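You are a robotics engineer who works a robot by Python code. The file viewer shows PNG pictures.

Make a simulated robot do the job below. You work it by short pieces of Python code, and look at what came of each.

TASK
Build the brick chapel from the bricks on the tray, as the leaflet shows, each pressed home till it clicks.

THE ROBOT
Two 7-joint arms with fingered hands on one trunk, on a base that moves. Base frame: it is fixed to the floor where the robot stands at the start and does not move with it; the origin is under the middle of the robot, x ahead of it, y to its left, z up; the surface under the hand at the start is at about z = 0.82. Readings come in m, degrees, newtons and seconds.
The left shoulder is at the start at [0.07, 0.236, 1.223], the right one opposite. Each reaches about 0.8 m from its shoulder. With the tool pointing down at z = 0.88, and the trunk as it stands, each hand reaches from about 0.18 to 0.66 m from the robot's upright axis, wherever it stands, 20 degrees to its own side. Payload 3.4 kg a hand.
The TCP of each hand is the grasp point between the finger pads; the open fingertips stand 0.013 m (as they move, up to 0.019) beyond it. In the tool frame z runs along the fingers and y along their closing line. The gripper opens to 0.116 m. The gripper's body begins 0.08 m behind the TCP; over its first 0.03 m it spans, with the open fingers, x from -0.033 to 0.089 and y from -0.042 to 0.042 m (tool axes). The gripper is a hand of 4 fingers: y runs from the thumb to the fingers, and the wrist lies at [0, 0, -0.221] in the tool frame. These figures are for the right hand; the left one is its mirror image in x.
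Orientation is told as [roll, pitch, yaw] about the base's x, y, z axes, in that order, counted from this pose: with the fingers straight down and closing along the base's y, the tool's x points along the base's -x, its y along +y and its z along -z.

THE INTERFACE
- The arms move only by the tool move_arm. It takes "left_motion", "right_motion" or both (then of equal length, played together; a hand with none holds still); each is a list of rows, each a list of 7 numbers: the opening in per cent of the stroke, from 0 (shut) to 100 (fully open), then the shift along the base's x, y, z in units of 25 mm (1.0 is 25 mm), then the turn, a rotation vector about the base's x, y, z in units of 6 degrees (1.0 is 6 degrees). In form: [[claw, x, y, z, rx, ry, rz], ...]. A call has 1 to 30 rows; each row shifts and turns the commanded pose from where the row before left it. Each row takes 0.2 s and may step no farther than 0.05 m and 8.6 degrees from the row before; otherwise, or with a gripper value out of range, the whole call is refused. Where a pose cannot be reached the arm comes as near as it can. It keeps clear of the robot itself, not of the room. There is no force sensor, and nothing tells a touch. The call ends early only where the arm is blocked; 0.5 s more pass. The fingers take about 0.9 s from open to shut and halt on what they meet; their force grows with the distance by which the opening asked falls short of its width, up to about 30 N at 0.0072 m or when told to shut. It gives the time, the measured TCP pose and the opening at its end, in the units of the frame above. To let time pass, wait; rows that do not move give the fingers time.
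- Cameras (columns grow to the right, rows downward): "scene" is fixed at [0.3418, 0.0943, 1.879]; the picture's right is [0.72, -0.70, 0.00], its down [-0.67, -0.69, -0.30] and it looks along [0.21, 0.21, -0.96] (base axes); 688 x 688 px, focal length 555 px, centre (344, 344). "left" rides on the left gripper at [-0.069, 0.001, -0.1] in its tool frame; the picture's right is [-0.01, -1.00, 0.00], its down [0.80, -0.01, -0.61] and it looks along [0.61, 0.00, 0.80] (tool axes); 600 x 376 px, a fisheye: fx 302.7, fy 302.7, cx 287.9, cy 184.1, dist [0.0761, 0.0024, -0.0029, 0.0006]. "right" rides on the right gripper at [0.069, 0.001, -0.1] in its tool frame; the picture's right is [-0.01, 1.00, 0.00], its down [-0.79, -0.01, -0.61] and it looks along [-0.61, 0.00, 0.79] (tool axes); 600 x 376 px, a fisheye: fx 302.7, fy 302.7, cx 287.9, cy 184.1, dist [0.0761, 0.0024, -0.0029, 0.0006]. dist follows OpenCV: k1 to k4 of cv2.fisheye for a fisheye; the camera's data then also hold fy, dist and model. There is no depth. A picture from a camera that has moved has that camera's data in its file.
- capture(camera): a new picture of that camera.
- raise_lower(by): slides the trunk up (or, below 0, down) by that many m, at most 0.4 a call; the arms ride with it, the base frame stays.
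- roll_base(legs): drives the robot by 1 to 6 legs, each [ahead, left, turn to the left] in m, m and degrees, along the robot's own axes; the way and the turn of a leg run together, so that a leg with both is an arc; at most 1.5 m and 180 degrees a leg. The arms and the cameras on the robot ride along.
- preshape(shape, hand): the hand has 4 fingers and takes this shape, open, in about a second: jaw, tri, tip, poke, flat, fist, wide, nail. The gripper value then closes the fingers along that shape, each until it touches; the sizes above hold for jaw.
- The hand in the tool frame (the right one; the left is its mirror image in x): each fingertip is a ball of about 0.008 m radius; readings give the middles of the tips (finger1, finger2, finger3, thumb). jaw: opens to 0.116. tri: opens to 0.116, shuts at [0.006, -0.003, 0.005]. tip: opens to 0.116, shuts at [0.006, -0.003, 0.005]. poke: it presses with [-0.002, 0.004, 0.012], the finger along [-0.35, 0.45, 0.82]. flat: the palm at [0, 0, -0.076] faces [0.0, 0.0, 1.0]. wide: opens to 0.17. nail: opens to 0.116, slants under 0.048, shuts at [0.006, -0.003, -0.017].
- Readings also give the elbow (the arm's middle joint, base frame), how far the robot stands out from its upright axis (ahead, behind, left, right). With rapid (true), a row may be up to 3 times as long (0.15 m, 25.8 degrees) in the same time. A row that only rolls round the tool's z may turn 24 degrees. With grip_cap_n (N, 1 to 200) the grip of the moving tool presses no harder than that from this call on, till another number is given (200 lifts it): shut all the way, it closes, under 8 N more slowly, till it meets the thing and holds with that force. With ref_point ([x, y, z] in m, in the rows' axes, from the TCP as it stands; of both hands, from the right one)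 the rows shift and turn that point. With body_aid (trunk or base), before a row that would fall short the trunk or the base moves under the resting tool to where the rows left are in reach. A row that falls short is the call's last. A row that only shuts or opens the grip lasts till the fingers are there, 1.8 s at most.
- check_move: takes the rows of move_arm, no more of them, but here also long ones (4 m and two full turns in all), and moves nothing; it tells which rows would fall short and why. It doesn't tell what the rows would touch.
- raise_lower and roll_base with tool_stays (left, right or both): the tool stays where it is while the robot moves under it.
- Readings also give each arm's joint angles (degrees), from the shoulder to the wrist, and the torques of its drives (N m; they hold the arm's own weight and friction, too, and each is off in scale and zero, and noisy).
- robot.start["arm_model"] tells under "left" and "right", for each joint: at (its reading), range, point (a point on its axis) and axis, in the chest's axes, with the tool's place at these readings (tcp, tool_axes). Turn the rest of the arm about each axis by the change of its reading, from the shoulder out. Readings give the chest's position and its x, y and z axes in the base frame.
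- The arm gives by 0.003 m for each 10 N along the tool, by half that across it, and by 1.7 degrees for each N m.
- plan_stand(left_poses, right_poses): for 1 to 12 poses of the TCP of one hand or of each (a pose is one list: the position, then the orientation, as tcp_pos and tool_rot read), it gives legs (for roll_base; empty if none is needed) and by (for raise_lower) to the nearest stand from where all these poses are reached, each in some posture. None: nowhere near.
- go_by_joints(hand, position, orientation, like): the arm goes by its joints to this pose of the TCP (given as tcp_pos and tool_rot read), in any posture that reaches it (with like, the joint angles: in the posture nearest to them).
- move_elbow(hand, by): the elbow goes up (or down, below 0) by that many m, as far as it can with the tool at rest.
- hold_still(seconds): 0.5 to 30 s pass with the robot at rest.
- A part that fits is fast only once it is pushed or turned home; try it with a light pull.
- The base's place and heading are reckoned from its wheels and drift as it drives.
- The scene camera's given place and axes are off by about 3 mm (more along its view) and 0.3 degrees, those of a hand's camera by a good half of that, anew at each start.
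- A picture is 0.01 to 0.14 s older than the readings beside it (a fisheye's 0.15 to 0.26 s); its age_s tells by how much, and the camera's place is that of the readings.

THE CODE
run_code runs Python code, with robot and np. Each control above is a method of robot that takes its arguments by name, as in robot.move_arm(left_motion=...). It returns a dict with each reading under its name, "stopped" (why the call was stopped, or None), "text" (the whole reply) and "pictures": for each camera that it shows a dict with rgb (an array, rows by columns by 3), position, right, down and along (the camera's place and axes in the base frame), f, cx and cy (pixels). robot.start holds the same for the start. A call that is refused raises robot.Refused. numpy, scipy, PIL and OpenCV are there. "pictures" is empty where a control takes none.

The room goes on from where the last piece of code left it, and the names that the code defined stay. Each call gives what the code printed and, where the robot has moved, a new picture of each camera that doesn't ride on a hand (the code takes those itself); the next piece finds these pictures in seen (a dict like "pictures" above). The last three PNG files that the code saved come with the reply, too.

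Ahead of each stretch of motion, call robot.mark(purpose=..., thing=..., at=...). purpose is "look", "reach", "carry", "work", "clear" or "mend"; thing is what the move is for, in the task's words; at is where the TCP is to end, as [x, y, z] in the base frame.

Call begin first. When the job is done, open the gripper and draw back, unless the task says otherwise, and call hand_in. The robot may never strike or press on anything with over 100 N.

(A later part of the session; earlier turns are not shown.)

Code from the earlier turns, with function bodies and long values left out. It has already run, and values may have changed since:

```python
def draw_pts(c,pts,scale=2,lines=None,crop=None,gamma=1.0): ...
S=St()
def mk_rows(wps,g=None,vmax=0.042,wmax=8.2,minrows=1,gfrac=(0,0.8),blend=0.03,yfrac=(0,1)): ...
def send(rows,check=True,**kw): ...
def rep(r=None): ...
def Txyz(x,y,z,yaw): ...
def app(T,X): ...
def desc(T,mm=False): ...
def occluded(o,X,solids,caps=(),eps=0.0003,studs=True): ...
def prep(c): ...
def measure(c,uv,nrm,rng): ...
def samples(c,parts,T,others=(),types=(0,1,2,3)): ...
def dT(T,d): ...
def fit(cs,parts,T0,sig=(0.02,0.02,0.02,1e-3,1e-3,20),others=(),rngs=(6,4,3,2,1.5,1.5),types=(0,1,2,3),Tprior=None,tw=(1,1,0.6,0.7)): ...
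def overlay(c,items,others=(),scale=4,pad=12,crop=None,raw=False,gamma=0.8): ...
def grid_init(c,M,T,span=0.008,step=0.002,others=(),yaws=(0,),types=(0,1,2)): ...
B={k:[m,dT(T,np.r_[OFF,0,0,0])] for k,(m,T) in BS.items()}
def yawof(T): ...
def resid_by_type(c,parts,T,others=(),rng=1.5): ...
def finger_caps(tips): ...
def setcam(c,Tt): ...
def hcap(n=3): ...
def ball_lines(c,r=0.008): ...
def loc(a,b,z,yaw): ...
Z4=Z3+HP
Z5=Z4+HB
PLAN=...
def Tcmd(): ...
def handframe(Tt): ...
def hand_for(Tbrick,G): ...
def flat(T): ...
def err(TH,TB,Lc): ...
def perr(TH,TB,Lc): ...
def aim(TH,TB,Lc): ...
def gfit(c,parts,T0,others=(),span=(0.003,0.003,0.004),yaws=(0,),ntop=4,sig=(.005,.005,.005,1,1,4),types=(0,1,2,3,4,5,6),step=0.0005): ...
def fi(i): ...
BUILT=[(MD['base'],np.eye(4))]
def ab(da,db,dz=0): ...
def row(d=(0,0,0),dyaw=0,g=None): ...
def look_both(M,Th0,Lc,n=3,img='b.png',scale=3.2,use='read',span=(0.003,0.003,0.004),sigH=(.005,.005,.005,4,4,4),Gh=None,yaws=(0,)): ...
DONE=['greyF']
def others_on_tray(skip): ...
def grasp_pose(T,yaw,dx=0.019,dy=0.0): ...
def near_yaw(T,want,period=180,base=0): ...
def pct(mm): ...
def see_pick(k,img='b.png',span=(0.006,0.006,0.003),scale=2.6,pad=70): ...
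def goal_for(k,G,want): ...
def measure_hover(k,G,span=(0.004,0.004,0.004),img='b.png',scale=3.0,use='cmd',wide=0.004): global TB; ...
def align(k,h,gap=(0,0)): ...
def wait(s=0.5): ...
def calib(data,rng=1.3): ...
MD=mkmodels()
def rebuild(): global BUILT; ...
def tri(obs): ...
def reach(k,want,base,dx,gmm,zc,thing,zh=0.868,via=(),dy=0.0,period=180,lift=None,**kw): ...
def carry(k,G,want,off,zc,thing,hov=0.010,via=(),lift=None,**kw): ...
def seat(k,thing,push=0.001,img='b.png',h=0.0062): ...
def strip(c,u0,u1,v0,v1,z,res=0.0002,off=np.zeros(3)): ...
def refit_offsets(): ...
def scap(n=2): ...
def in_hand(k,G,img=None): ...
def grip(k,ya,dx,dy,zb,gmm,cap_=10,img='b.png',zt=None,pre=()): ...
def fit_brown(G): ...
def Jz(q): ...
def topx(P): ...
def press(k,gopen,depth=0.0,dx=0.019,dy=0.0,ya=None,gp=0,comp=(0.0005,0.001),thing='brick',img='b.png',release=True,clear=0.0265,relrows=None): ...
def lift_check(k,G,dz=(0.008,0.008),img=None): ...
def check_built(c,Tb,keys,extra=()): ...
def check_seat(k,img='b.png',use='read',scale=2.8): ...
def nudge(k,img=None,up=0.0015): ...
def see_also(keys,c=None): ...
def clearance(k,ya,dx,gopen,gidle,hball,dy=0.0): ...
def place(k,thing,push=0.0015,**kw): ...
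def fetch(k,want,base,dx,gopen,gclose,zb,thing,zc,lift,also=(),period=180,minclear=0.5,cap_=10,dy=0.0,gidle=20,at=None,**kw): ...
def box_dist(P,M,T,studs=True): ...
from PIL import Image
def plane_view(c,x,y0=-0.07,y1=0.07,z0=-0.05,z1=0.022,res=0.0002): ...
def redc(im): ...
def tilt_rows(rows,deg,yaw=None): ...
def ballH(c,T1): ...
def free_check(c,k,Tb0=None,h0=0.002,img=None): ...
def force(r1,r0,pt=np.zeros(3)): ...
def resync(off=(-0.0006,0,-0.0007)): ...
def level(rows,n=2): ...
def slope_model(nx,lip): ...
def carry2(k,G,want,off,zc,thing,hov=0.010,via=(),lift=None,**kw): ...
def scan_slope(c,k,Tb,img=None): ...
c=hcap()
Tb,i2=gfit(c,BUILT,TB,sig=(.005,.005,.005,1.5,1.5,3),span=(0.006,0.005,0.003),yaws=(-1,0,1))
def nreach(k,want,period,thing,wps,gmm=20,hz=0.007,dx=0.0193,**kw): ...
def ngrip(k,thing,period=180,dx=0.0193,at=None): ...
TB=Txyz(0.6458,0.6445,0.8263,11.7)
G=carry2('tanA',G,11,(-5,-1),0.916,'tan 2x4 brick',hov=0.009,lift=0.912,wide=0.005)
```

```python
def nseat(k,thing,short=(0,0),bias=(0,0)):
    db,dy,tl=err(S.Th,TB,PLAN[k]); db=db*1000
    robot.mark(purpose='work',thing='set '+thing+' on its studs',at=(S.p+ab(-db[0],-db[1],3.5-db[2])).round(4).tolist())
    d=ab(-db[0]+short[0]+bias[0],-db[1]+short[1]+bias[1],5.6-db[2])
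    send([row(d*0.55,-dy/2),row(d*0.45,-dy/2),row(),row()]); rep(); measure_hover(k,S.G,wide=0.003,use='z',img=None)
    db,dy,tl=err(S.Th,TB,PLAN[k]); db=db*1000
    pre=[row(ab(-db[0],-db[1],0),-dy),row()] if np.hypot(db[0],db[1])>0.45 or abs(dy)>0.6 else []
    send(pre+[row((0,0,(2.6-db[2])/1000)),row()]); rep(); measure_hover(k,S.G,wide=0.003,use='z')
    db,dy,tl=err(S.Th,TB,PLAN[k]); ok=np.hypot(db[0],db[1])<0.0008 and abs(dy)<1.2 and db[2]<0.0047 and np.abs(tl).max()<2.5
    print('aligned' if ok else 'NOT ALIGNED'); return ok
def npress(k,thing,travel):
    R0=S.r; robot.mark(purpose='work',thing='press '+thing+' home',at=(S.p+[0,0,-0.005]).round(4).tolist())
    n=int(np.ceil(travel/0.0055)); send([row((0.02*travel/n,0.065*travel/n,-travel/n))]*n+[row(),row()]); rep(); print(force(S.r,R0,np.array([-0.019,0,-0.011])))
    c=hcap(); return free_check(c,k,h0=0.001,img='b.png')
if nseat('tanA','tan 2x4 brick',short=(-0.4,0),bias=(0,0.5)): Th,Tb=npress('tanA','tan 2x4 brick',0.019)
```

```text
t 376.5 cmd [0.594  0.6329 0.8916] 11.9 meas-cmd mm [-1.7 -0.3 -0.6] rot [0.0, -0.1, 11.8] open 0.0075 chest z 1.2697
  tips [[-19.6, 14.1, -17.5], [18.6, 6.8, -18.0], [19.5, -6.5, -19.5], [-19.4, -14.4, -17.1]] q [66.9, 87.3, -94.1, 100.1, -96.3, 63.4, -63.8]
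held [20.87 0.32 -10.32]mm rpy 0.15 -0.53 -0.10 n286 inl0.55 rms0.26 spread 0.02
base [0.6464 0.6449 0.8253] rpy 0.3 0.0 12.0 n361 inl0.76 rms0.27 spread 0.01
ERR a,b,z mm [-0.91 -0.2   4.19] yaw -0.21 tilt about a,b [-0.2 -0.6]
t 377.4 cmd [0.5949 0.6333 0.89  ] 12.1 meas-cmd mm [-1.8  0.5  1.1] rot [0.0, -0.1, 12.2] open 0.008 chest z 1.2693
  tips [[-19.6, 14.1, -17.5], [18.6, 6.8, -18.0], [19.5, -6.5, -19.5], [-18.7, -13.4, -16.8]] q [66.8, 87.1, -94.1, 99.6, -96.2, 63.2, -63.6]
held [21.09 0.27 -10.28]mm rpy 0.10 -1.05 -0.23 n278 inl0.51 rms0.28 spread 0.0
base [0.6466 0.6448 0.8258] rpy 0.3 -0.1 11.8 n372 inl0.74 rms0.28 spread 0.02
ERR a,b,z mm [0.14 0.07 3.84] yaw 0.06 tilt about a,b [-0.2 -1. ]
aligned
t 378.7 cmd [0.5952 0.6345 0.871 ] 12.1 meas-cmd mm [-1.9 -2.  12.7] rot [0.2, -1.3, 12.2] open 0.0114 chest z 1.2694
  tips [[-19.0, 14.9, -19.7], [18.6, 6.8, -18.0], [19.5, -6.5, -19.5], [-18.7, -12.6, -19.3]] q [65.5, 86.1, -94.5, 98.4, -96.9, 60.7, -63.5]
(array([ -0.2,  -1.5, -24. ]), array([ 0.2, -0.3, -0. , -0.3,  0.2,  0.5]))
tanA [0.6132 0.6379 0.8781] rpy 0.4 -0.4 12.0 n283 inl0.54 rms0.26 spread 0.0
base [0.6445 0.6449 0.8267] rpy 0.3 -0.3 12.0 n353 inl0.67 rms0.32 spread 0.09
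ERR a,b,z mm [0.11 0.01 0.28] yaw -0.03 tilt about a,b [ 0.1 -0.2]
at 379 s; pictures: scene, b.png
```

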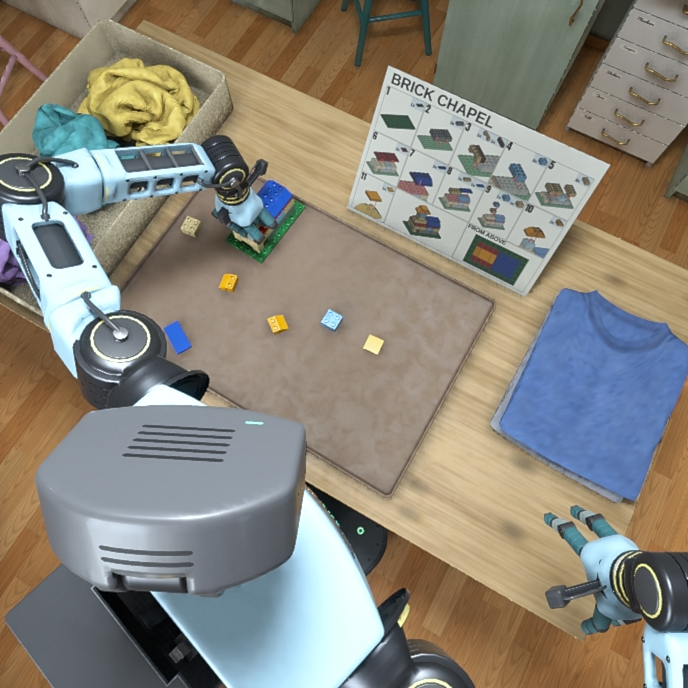

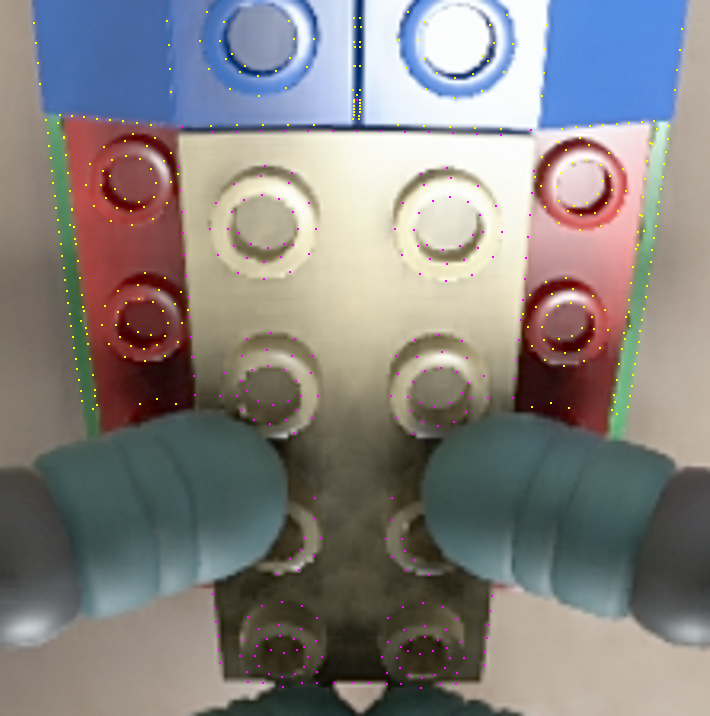

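```python
DONE.append('tanA'); rebuild(); TB=Txyz(0.6462,0.6450,0.8263,11.9)
send([row((0,0.0002,-0.003)),row()])
robot.mark(purpose='clear',thing='tan 2x4 brick',at=(S.p+[0,0,0.04]).round(4).tolist())
send([row((-0.0002,-0.0008,0.009)),row((-0.0001,-0.0006,0.008),g=pct(19)),row((0,0,0.005),g=pct(19)),row((0,0,0.018),g=pct(19))],grip_cap_n=200)
c0=hcap()
T=B['btile'][1]; ya=near_yaw(T,77,180); p=grasp_pose(T,ya,0,0)
robot.mark(purpose='reach',thing='blue tile',at=[round(p[0],4),round(p[1],4),0.816])
rows=mk_rows([(0.50,0.615,0.908,None),(p[0]+0.01,p[1],0.865,None),(p[0],p[1],0.838,ya)],g=pct(42),gfrac=(0.1,0.7),yfrac=(0.15,0.9),blend=0.025)+[row(g=pct(42))]*2
send(rows); rep()
c,T=see_pick('btile',span=(0.008,0.008,0.003)); print(ballH(c,T))
Tb,i2=gfit(c0,BUILT,TB,sig=(.005,.005,.005,1.5,1.5,3),span=(0.005,0.005,0.003),yaws=(-1,0,1)); print(desc(Tb),fi(i2)); check_built(c0,Tb,['tanA','red2'])
```

```text
t 384.2 cmd [0.3469 0.5804 0.838 ] 77.0 meas-cmd mm [-0.   1.2 -0.5] rot [-0.1, 0.2, 77.2] open 0.0421 chest z 1.2762
  tips [[-19.1, 27.0, -15.6], [19.1, 26.6, -14.7], [18.8, -27.6, -15.2], [-18.5, -27.0, -15.9]] q [65.6, 117.7, -129.0, 131.8, -131.7, 39.8, 17.1]
btile [0.3473 0.5794 0.8264] rpy -0.0 -0.2 76.8 n99 inl1.16 rms0.27 spread 0.5 shift [ 0.4 -1.   0.6]
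[[20.0, 27.7, 27.1], [-18.2, 27.2, 26.3], [-17.7, -27.0, 26.8], [19.6, -26.3, 27.4]]
[0.6456 0.6450 0.8265] rpy 0.3 -0.1 11.7 n779 inl0.62 rms0.28 spread 0.01
  tanA n240 inl0.39 rms0.26 spread 0.02 ERR a,b,z mm [0.05 0.03 0.35] yaw 0.04 tilt about a,b [0.  0.1]
  red2 n183 inl0.32 rms0.30 spread 0.01 ERR a,b,z mm [-0.02 -0.01  0.23] yaw 0.01 tilt about a,b [0.1 0.2]
at 384 s; pictures: scene, b.png
```

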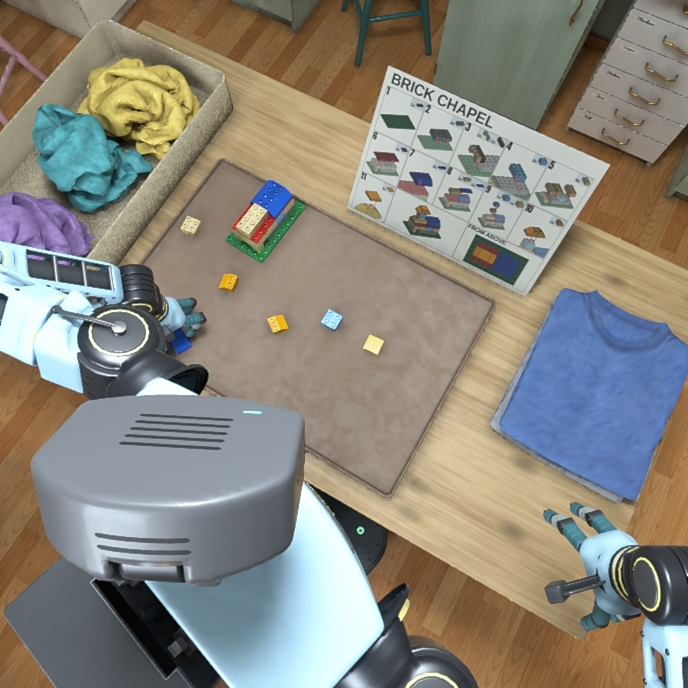

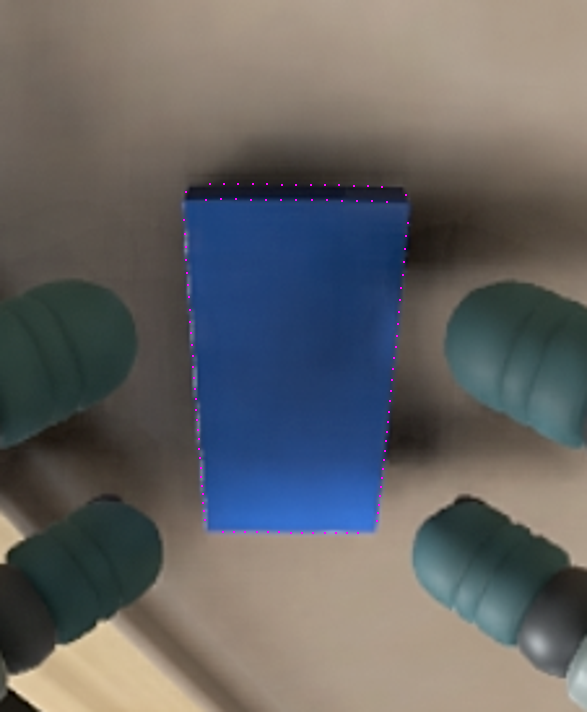

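```python
ya=near_yaw(T,S.yaw,180); p=grasp_pose(T,ya,0.0007,0); z0=T[2,3]
rows=mk_rows([(p[0],p[1],z0+0.002,None),(p[0],p[1],z0-0.0082,ya)],minrows=3,blend=0.004)+[row(),row(g=0)]; S.g=0
rows+=[row((0,0,-0.0015)),row(),row(),row()]
R0=S.r; send(rows,grip_cap_n=5); rep(); print(force(S.r,R0))
c=hcap(); T1,info=gfit(c,MD['t24'],T,span=(0.003,0.003,0.004),yaws=(-1,0,1),sig=(.01,.01,.01,3,3,15),step=0.0006); print(desc(T1),fi(info)); print(ballH(c,T1))
G0=np.linalg.inv(handframe(c['Tt']))@T1; print(desc(G0,True))
draw_pts(c,None,scale=4,lines=ball_lines(c),crop=(140,40,440,310),gamma=0.6).save('b.png')
```

```text
t 386.2 cmd [0.3472 0.5787 0.8167] 76.8 meas-cmd mm [-1.7  0.9  1.1] rot [-0.2, 0.2, 77.1] open 0.0258 chest z 1.2743
  tips [[-19.0, 19.7, -18.2], [18.9, 20.0, -17.5], [19.7, -20.6, -18.2], [-19.0, -19.6, -18.3]] q [62.1, 112.0, -129.1, 129.1, -135.8, 36.3, 24.2]
(array([-1.3,  0.6,  4.5]), array([-0.8, -0.5,  0.8,  0. ,  0.2,  0.3]))
[0.3470 0.5789 0.8255] rpy 0.6 -0.4 77.0 n65 inl1.12 rms0.22 spread 0.17
[[18.9, 19.6, 9.1], [-19.0, 19.9, 8.7], [-19.9, -20.7, 9.8], [18.8, -19.7, 9.6]]
[0.21 0.19 8.74]mm rpy 0.57 -0.44 0.12
at 386 s; pictures: scene, b.png
```

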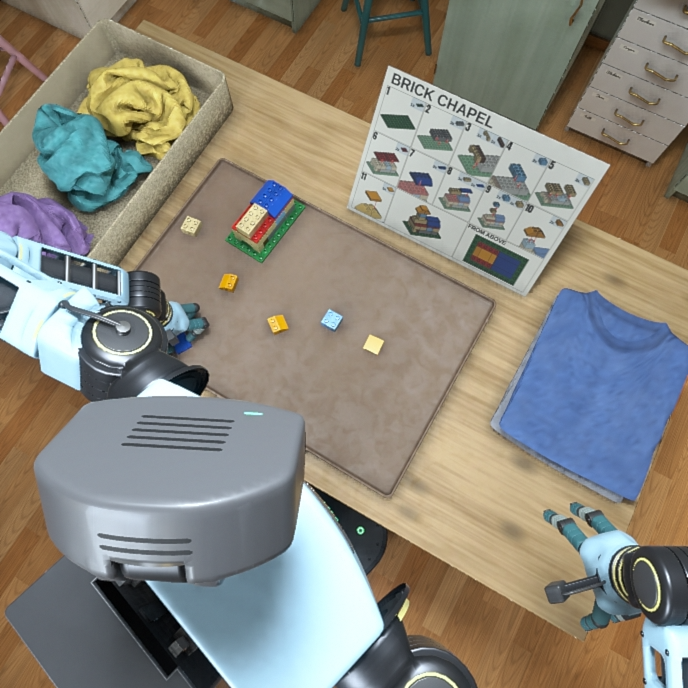

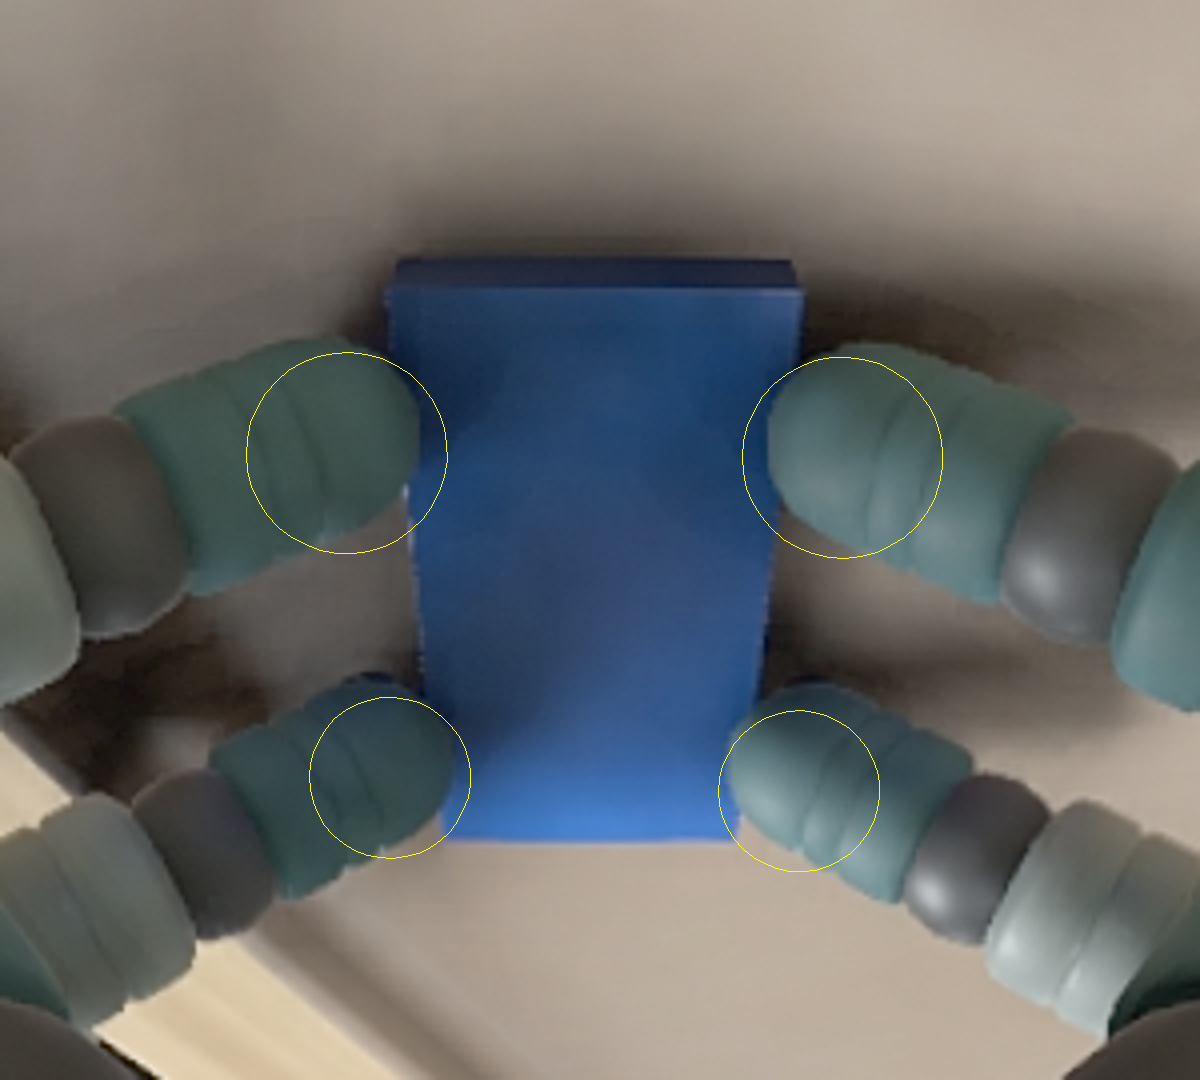

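```python
send([row((0,0,-0.001)),row(),row()]); rep(); print(force(S.r,R0))
c=hcap(); T1,info=gfit(c,MD['t24'],T1,span=(0.003,0.003,0.004),yaws=(-1,0,1),sig=(.01,.01,.01,3,3,15),step=0.0006); print(desc(T1),fi(info)); print(ballH(c,T1))
G0=np.linalg.inv(handframe(c['Tt']))@T1; print(desc(G0,True))
draw_pts(c,None,scale=4,lines=ball_lines(c),crop=(140,40,440,310),gamma=0.6).save('b.png')
```

```text
t 386.9 cmd [0.3472 0.5787 0.8157] 76.8 meas-cmd mm [-1.6  0.8  2.1] rot [-0.2, 0.1, 77.1] open 0.0253 chest z 1.2744
  tips [[-18.9, 19.8, -19.1], [19.2, 19.7, -19.1], [19.2, -19.5, -18.5], [-19.0, -19.6, -18.3]] q [62.2, 111.9, -129.1, 129.0, -135.8, 36.3, 24.3]
(array([-0.3, -0.2, -1.4]), array([-0.7, -0.4,  0.7,  0. ,  0.1,  0.3]))
[0.3469 0.5788 0.8243] rpy 0.5 -0.2 77.0 n65 inl1.26 rms0.19 spread 0.01
[[18.9, 19.6, 10.3], [-19.2, 19.6, 10.4], [-19.2, -19.6, 10.2], [19.0, -19.8, 9.9]]
[0.03 0.27 8.54]mm rpy 0.51 -0.15 0.11
at 387 s; pictures: scene, b.png
```

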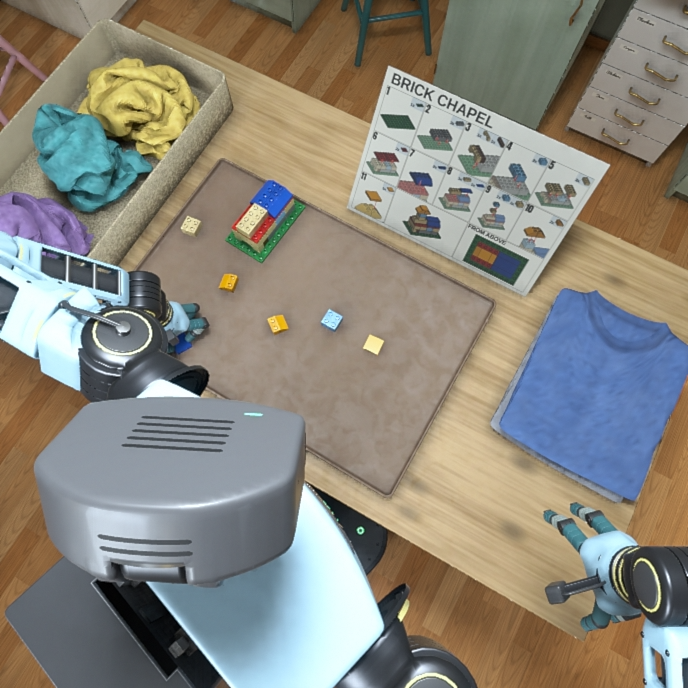

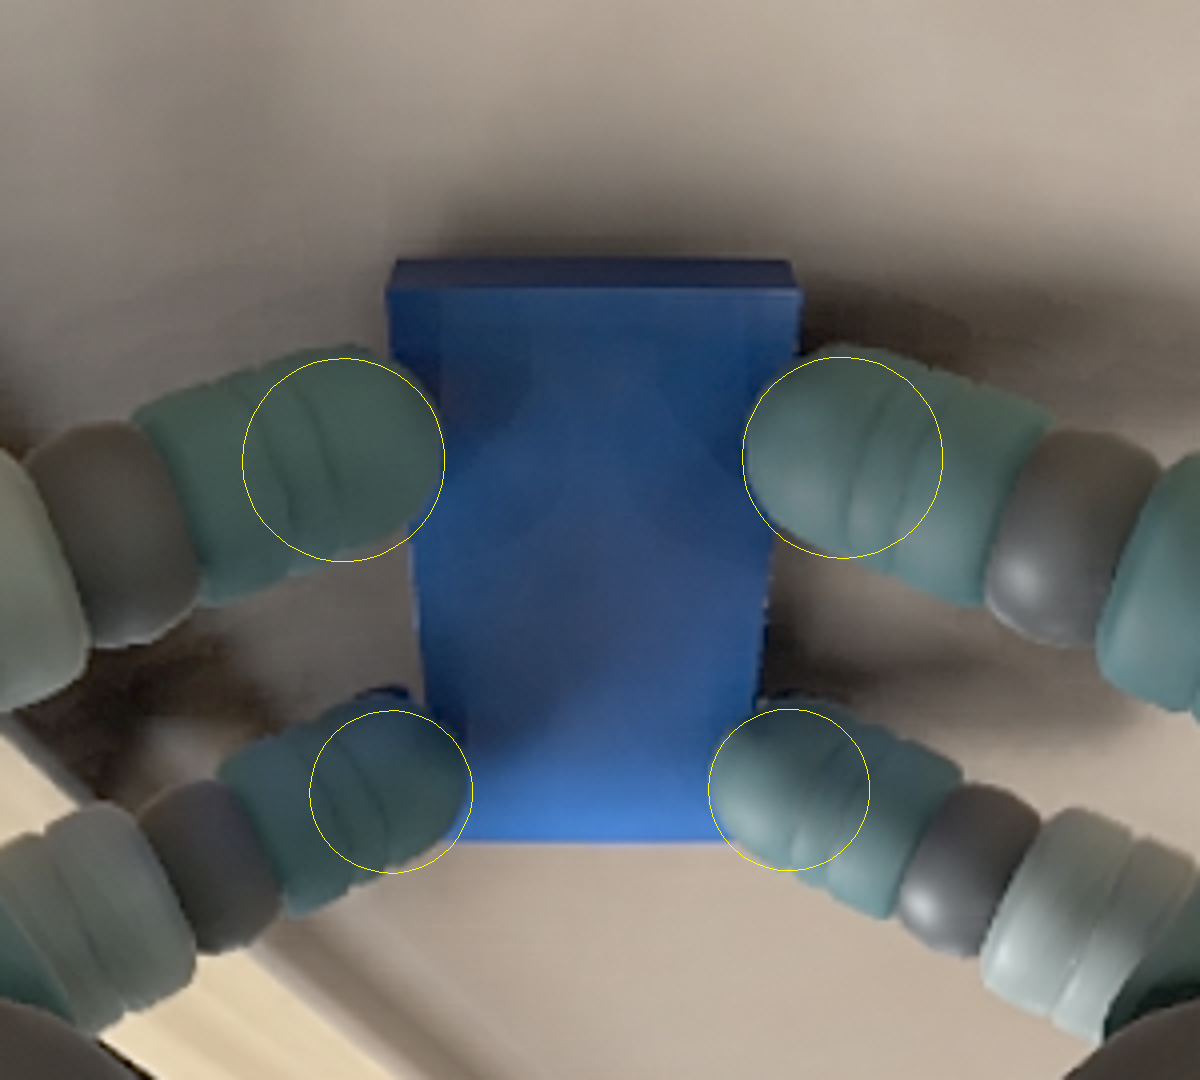

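```python
robot.mark(purpose='carry',thing='blue tile',at=((TB@PLAN['btile'])[:3,3]+[0,0,-0.008]).round(4).tolist())
G,held=lift_check('btile',G0,dz=(0.009,0.009),img='b.png')
```

```text
t 388.1 cmd [0.3472 0.5787 0.8337] 76.8 meas-cmd mm [-0.4  0.4 -1.5] rot [0.0, 0.3, 77.2] open 0.0086 chest z 1.2743
  tips [[-19.1, 12.8, -17.2], [19.1, 12.8, -16.7], [19.0, -12.8, -16.6], [-19.6, -12.0, -16.5]] q [60.4, 115.4, -125.6, 131.7, -133.1, 37.7, 20.9]
btile [0.3473 0.5780 0.8272] rpy 0.0 -0.5 76.7 n58 inl1.24 rms0.24 spread 0.06 | in hand [-0.64 -0.24 -6.50]mm rpy 0.01 -0.48 -0.12 LOST
at 388 s; pictures: scene, b.png
```

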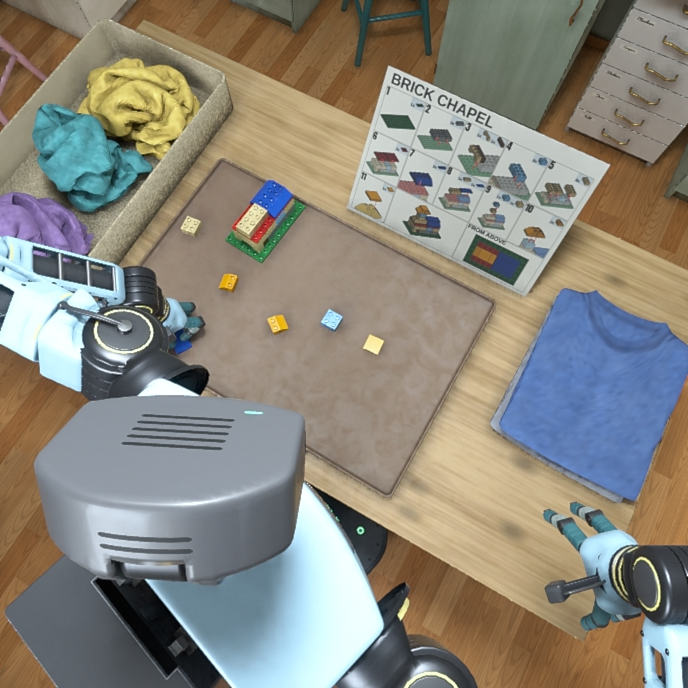

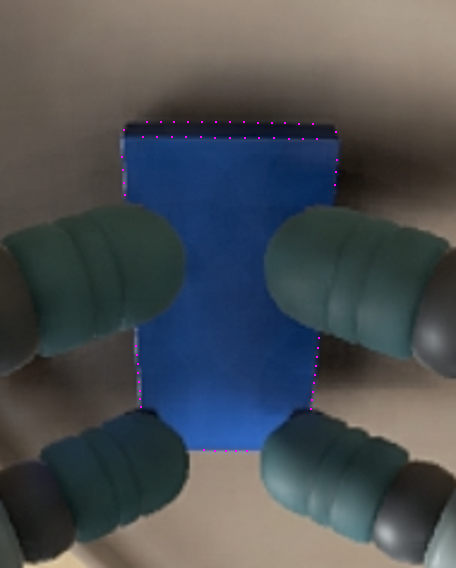

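```python
T=flat(handframe(Tcmd())@G); B['btile'][1]=T; z0=0.8264
ya=near_yaw(T,S.yaw,180); p=grasp_pose(T,ya,0.0,0)
robot.mark(purpose='mend',thing='blue tile: grip it anew',at=[round(p[0],4),round(p[1],4),0.822])
rows=[row(g=pct(31))]; S.g=pct(31)
rows+=mk_rows([(p[0],p[1],z0-0.0040,ya)],minrows=3)+[row(),row()]
send(rows,grip_cap_n=200); rep()
c=hcap(); T1,info=gfit(c,MD['t24'],T,span=(0.003,0.003,0.004),yaws=(-1,0,1),sig=(.01,.01,.01,0.3,0.3,15),step=0.0006); print(desc(T1),fi(info)); print(ballH(c,T1))
G0=np.linalg.inv(handframe(c['Tt']))@T1; print(desc(G0,True))
Image.fromarray(np.hstack([plane_view(c,-0.019,y0=-0.04,y1=0.04,z0=-0.035,z1=0.015,res=0.00012),plane_view(c,0.019,y0=-0.04,y1=0.04,z0=-0.035,z1=0.015,res=0.00012)])).save('a.png')
```

```text
t 390.0 cmd [0.3473 0.578  0.8224] 76.7 meas-cmd mm [-0.3  0.6 -0.9] rot [-0.1, 0.1, 76.8] open 0.0308 chest z 1.2743
  tips [[-20.0, 22.8, -17.6], [18.3, 22.8, -16.9], [19.4, -23.4, -16.4], [-19.3, -22.2, -17.1]] q [61.2, 112.7, -127.9, 130.0, -135.3, 36.7, 23.5]
[0.3471 0.5782 0.8265] rpy 0.0 -0.2 76.4 n79 inl1.33 rms0.24 spread 0.0
[[19.7, 22.7, 13.4], [-18.6, 22.5, 12.8], [-19.4, -23.7, 12.3], [19.3, -22.3, 12.9]]
[0.16 0.23 4.14]mm rpy 0.05 -0.15 -0.32
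at 390 s; pictures: scene, a.png
```

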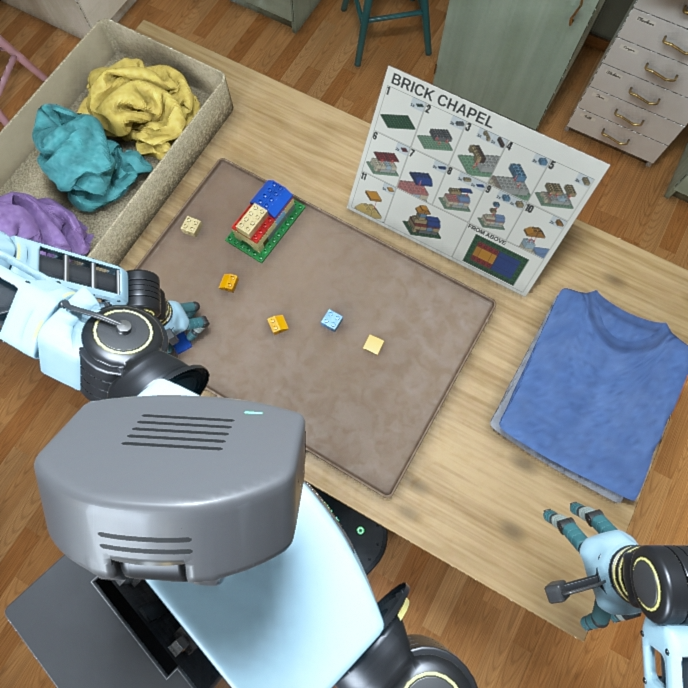

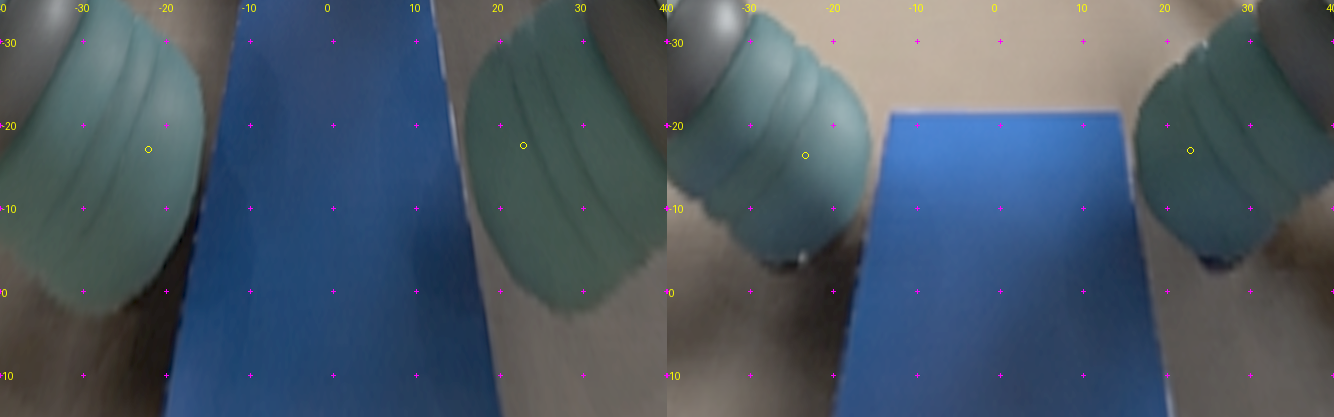

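```python
R0=S.r; send([row(g=0),row(g=0),row(g=0),row(g=0)],grip_cap_n=5); rep(); print(force(S.r,R0))
c=hcap(); T1,info=gfit(c,MD['t24'],T1,span=(0.003,0.003,0.004),yaws=(-1,0,1),sig=(.01,.01,.01,3,3,15),step=0.0006); print(desc(T1),fi(info)); print(ballH(c,T1))
G0=np.linalg.inv(handframe(c['Tt']))@T1; print(desc(G0,True))
Image.fromarray(np.hstack([plane_view(c,-0.019,y0=-0.04,y1=0.04,z0=-0.035,z1=0.015,res=0.00012),plane_view(c,0.019,y0=-0.04,y1=0.04,z0=-0.035,z1=0.015,res=0.00012)])).save('a.png')
draw_pts(c,None,scale=4,lines=ball_lines(c),crop=(140,40,440,310),gamma=0.6).save('b.png')
```

```text
t 391.5 cmd [0.3473 0.578  0.8224] 76.7 meas-cmd mm [-0.3  0.4 -0.7] rot [0.0, 0.1, 76.7] open 0.0194 chest z 1.2743
  tips [[-19.2, 17.7, -16.8], [19.8, 17.6, -17.2], [19.5, -17.6, -17.2], [-18.9, -18.7, -16.7]] q [61.2, 112.7, -127.7, 130.0, -135.3, 36.7, 23.3]
(array([ 0.2,  0.4, -2.6]), array([-0.1, -0.1,  0.1,  0. , -0.1,  0. ]))
[0.3472 0.5788 0.8263] rpy 0.5 -0.2 76.9 n61 inl1.25 rms0.19 spread 0.0
[[18.6, 17.5, 12.6], [-20.4, 17.5, 13.1], [-20.2, -17.7, 13.5], [18.2, -18.9, 12.9]]
[0.72 0.28 3.95]mm rpy 0.53 -0.16 0.13
at 392 s; pictures: scene, a.png, b.png
```

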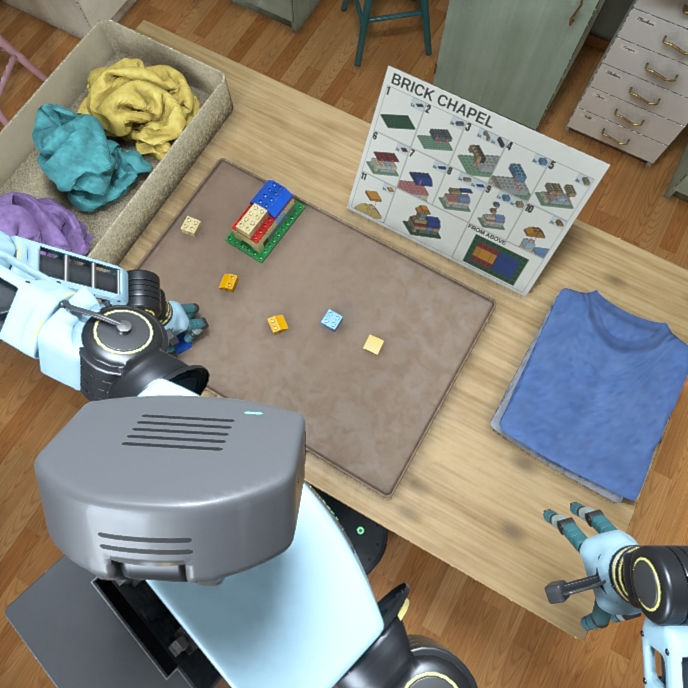

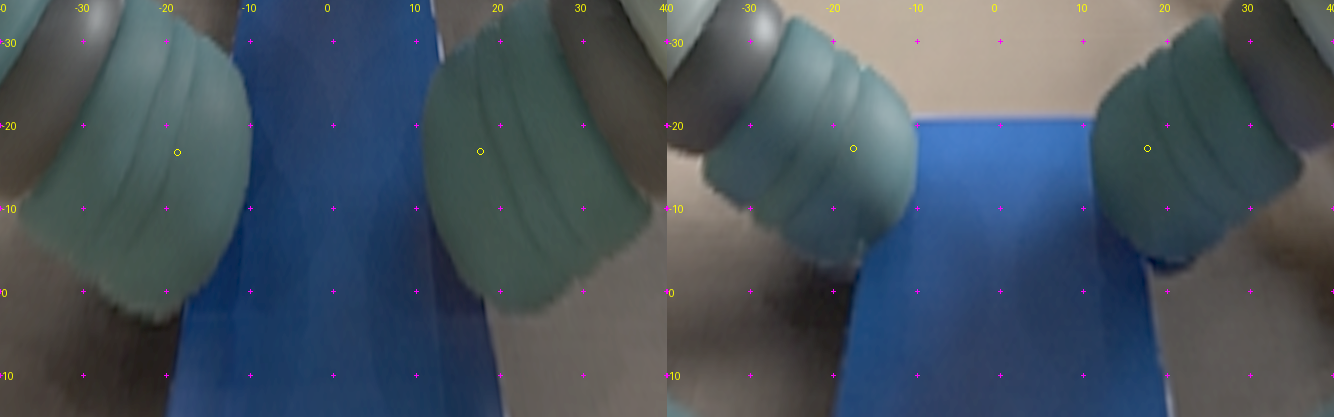

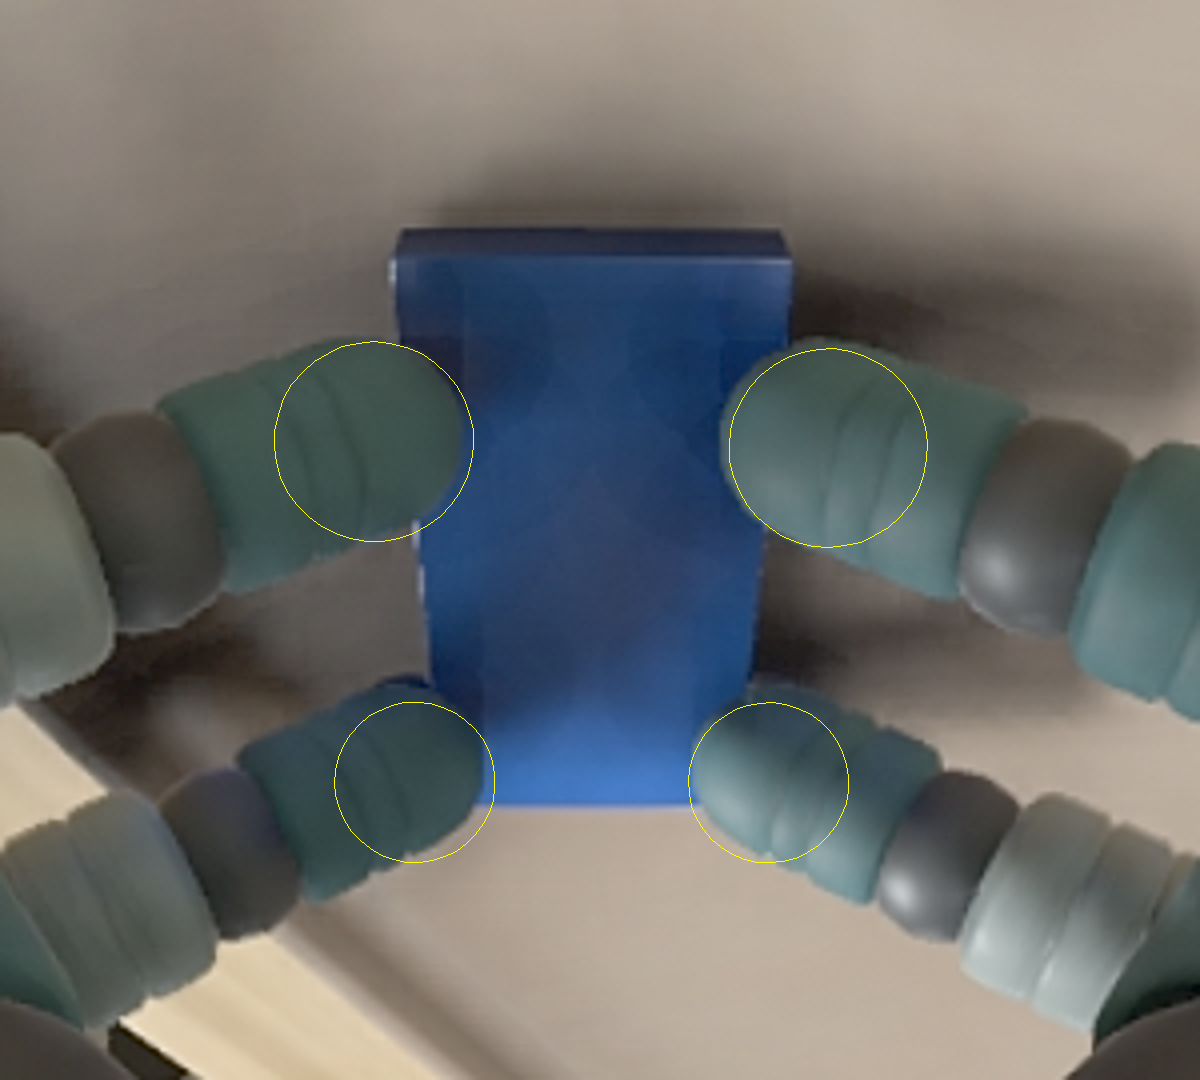

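```python
robot.mark(purpose='carry',thing='blue tile',at=((TB@PLAN['btile'])[:3,3]+[0,0,-0.004]).round(4).tolist())
G,held=lift_check('btile',G0,dz=(0.008,0.008),img='b.png')
```

```text
t 392.4 cmd [0.3473 0.578  0.8384] 76.7 meas-cmd mm [-1.  -0.9  0.4] rot [-0.1, 0.1, 76.7] open 0.0194 chest z 1.2743
  tips [[-19.2, 17.7, -16.8], [19.8, 17.6, -17.2], [19.5, -17.6, -17.2], [-18.9, -18.7, -16.7]] q [59.5, 116.2, -124.2, 132.8, -132.5, 38.2, 20.0]
btile [0.3471 0.5789 0.8425] rpy 0.5 -0.3 76.8 n61 inl1.20 rms0.21 spread 0.01 | in hand [0.85 0.33 4.13]mm rpy 0.48 -0.32 0.06 HELD
at 392 s; pictures: scene, b.png
```

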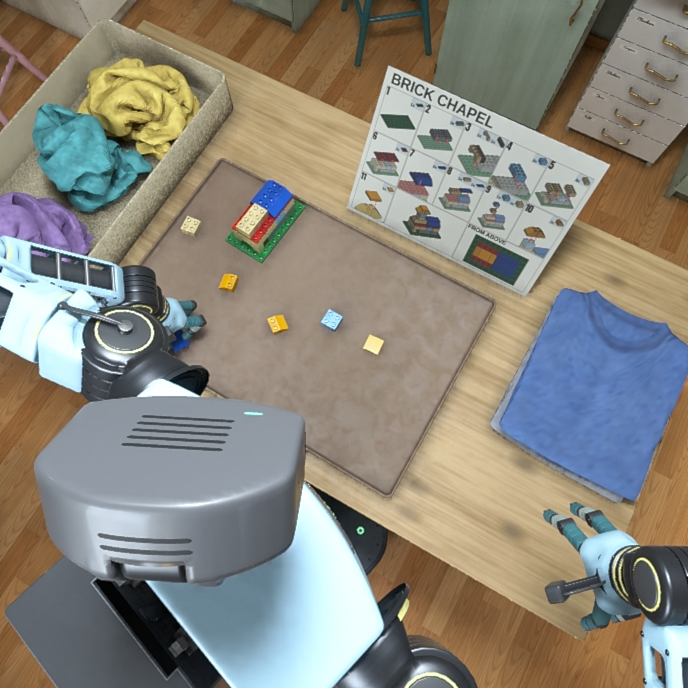

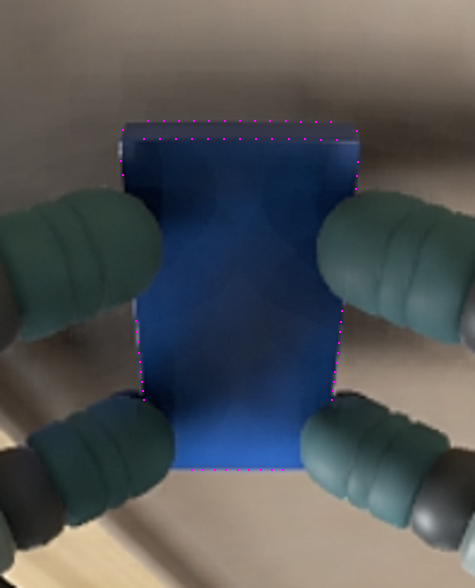

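```python
TB=Txyz(0.6458,0.6450,0.8263,11.7)
G=carry2('btile',G,11,(-5,-1),0.912,'blue tile',hov=0.010,lift=0.868,via=[(0.50,0.61,0.912,None)],wide=0.005)
```

```text
t 395.9 cmd [0.6717 0.649  0.9026] 11.6 meas-cmd mm [ 0.   1.1 -1.7] rot [0.1, 0.0, 11.8] open 0.0193 chest z 1.2751
  tips [[-19.2, 17.7, -16.8], [19.8, 17.6, -17.2], [19.5, -17.6, -17.2], [-19.1, -17.6, -18.0]] q [64.2, 72.4, -84.4, 78.4, -94.0, 69.7, -71.8]
held [0.96 0.60 3.83]mm rpy 1.45 0.08 -0.12 n60 inl1.06 rms0.26 spread 1.91
base [0.6447 0.6441 0.8285] rpy 0.3 -0.2 11.8 n1048 inl0.74 rms0.28 spread 0.0
ERR a,b,z mm [-3.39  0.25  7.42] yaw -0.23 tilt about a,b [1.2 0.2]
at 396 s; pictures: scene, b.png
```

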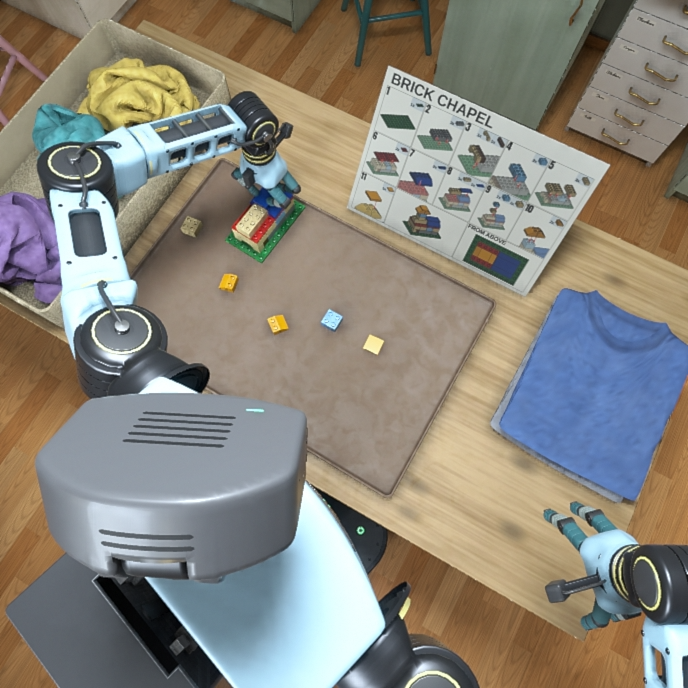

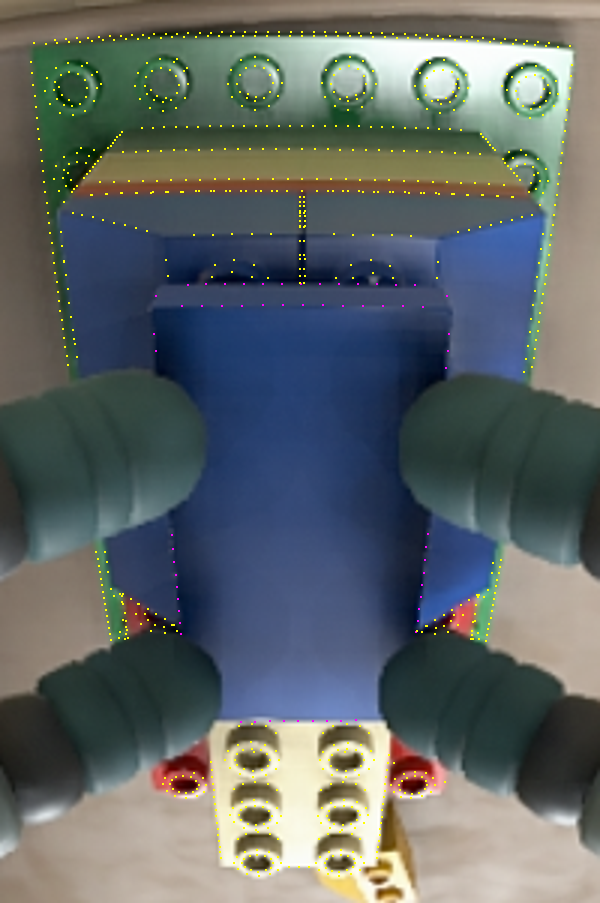

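```python
ok=nseat('btile','blue tile',bias=(0,0.4))
```

```text
t 396.8 cmd [0.675  0.6498 0.9008] 11.9 meas-cmd mm [-1.9  0.5 -1.3] rot [0.1, 0.0, 11.8] open 0.0193 chest z 1.2751
  tips [[-19.2, 17.7, -16.8], [19.8, 17.6, -17.2], [19.5, -17.6, -17.2], [-19.1, -17.6, -18.0]] q [64.2, 71.9, -84.4, 77.8, -94.0, 69.8, -72.0]
held [0.91 0.56 3.79]mm rpy 0.64 0.11 -0.16 n60 inl1.20 rms0.26 spread 1.67
base [0.6465 0.6446 0.8261] rpy 0.2 -0.2 12.0 n1026 inl0.75 rms0.28 spread 0.01
ERR a,b,z mm [-1.88 -0.01  6.65] yaw -0.30 tilt about a,b [0.5 0.3]
t 397.8 cmd [0.6768 0.6502 0.8967] 12.2 meas-cmd mm [-1.8  0.8  0.3] rot [0.0, 0.1, 12.2] open 0.0193 chest z 1.2751
  tips [[-19.2, 17.7, -16.8], [19.8, 17.6, -17.2], [19.5, -17.6, -17.2], [-19.1, -17.6, -18.0]] q [63.9, 71.1, -84.4, 76.6, -93.9, 69.6, -71.9]
held [0.88 0.52 3.90]mm rpy 0.25 0.31 -0.16 n60 inl1.08 rms0.24 spread 1.22
base [0.6463 0.6450 0.8254] rpy 0.2 -0.3 11.8 n1019 inl0.73 rms0.29 spread 0.02
ERR a,b,z mm [ 0.19 -0.33  4.94] yaw 0.19 tilt about a,b [0.1 0.6]
NOT ALIGNED
at 398 s; pictures: scene, b.png
```

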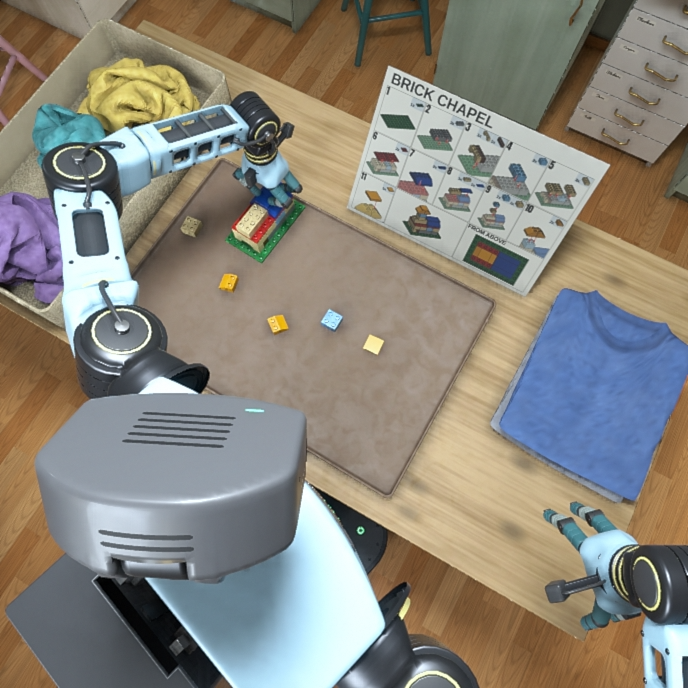

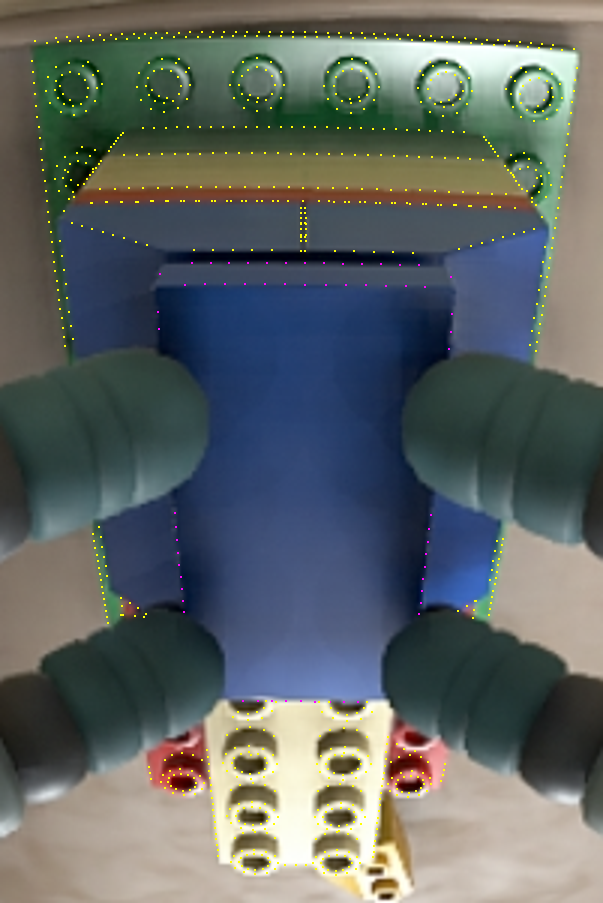

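```python
send([row(ab(0,0.3,-2.0)),row(),row(g=pct(29))],grip_cap_n=200); R0=S.r
robot.mark(purpose='work',thing='press blue tile home',at=(S.p+[0,0,-0.002]).round(4).tolist())
send([row((0,0,0.008)),row(),row(g=0)]); rep()
c=hcap(); Th,Tb=free_check(c,'btile',h0=0.0035,img='b.png')
```

```text
t 401.4 cmd [0.6767 0.6505 0.9027] 12.2 meas-cmd mm [-1.3  0.6 -2.2] rot [0.0, 0.1, 12.2] open 0.0 chest z 1.2751
  tips [[-18.4, 5.1, -18.6], [19.3, 5.1, -19.3], [19.0, -5.0, -19.4], [-18.4, -4.2, -19.1]] q [64.3, 71.5, -84.1, 77.0, -93.9, 70.2, -71.9]
btile [0.6754 0.6513 0.8997] rpy 0.0 1.0 11.8 n51 inl1.14 rms0.25 spread 0.02
base [0.6446 0.6450 0.8259] rpy 0.3 -0.1 11.9 n918 inl0.76 rms0.28 spread 0.0
ERR a,b,z mm [-0.38  0.25  3.31] yaw -0.12 tilt about a,b [-0.3  1.2]
at 401 s; pictures: scene, b.png
```

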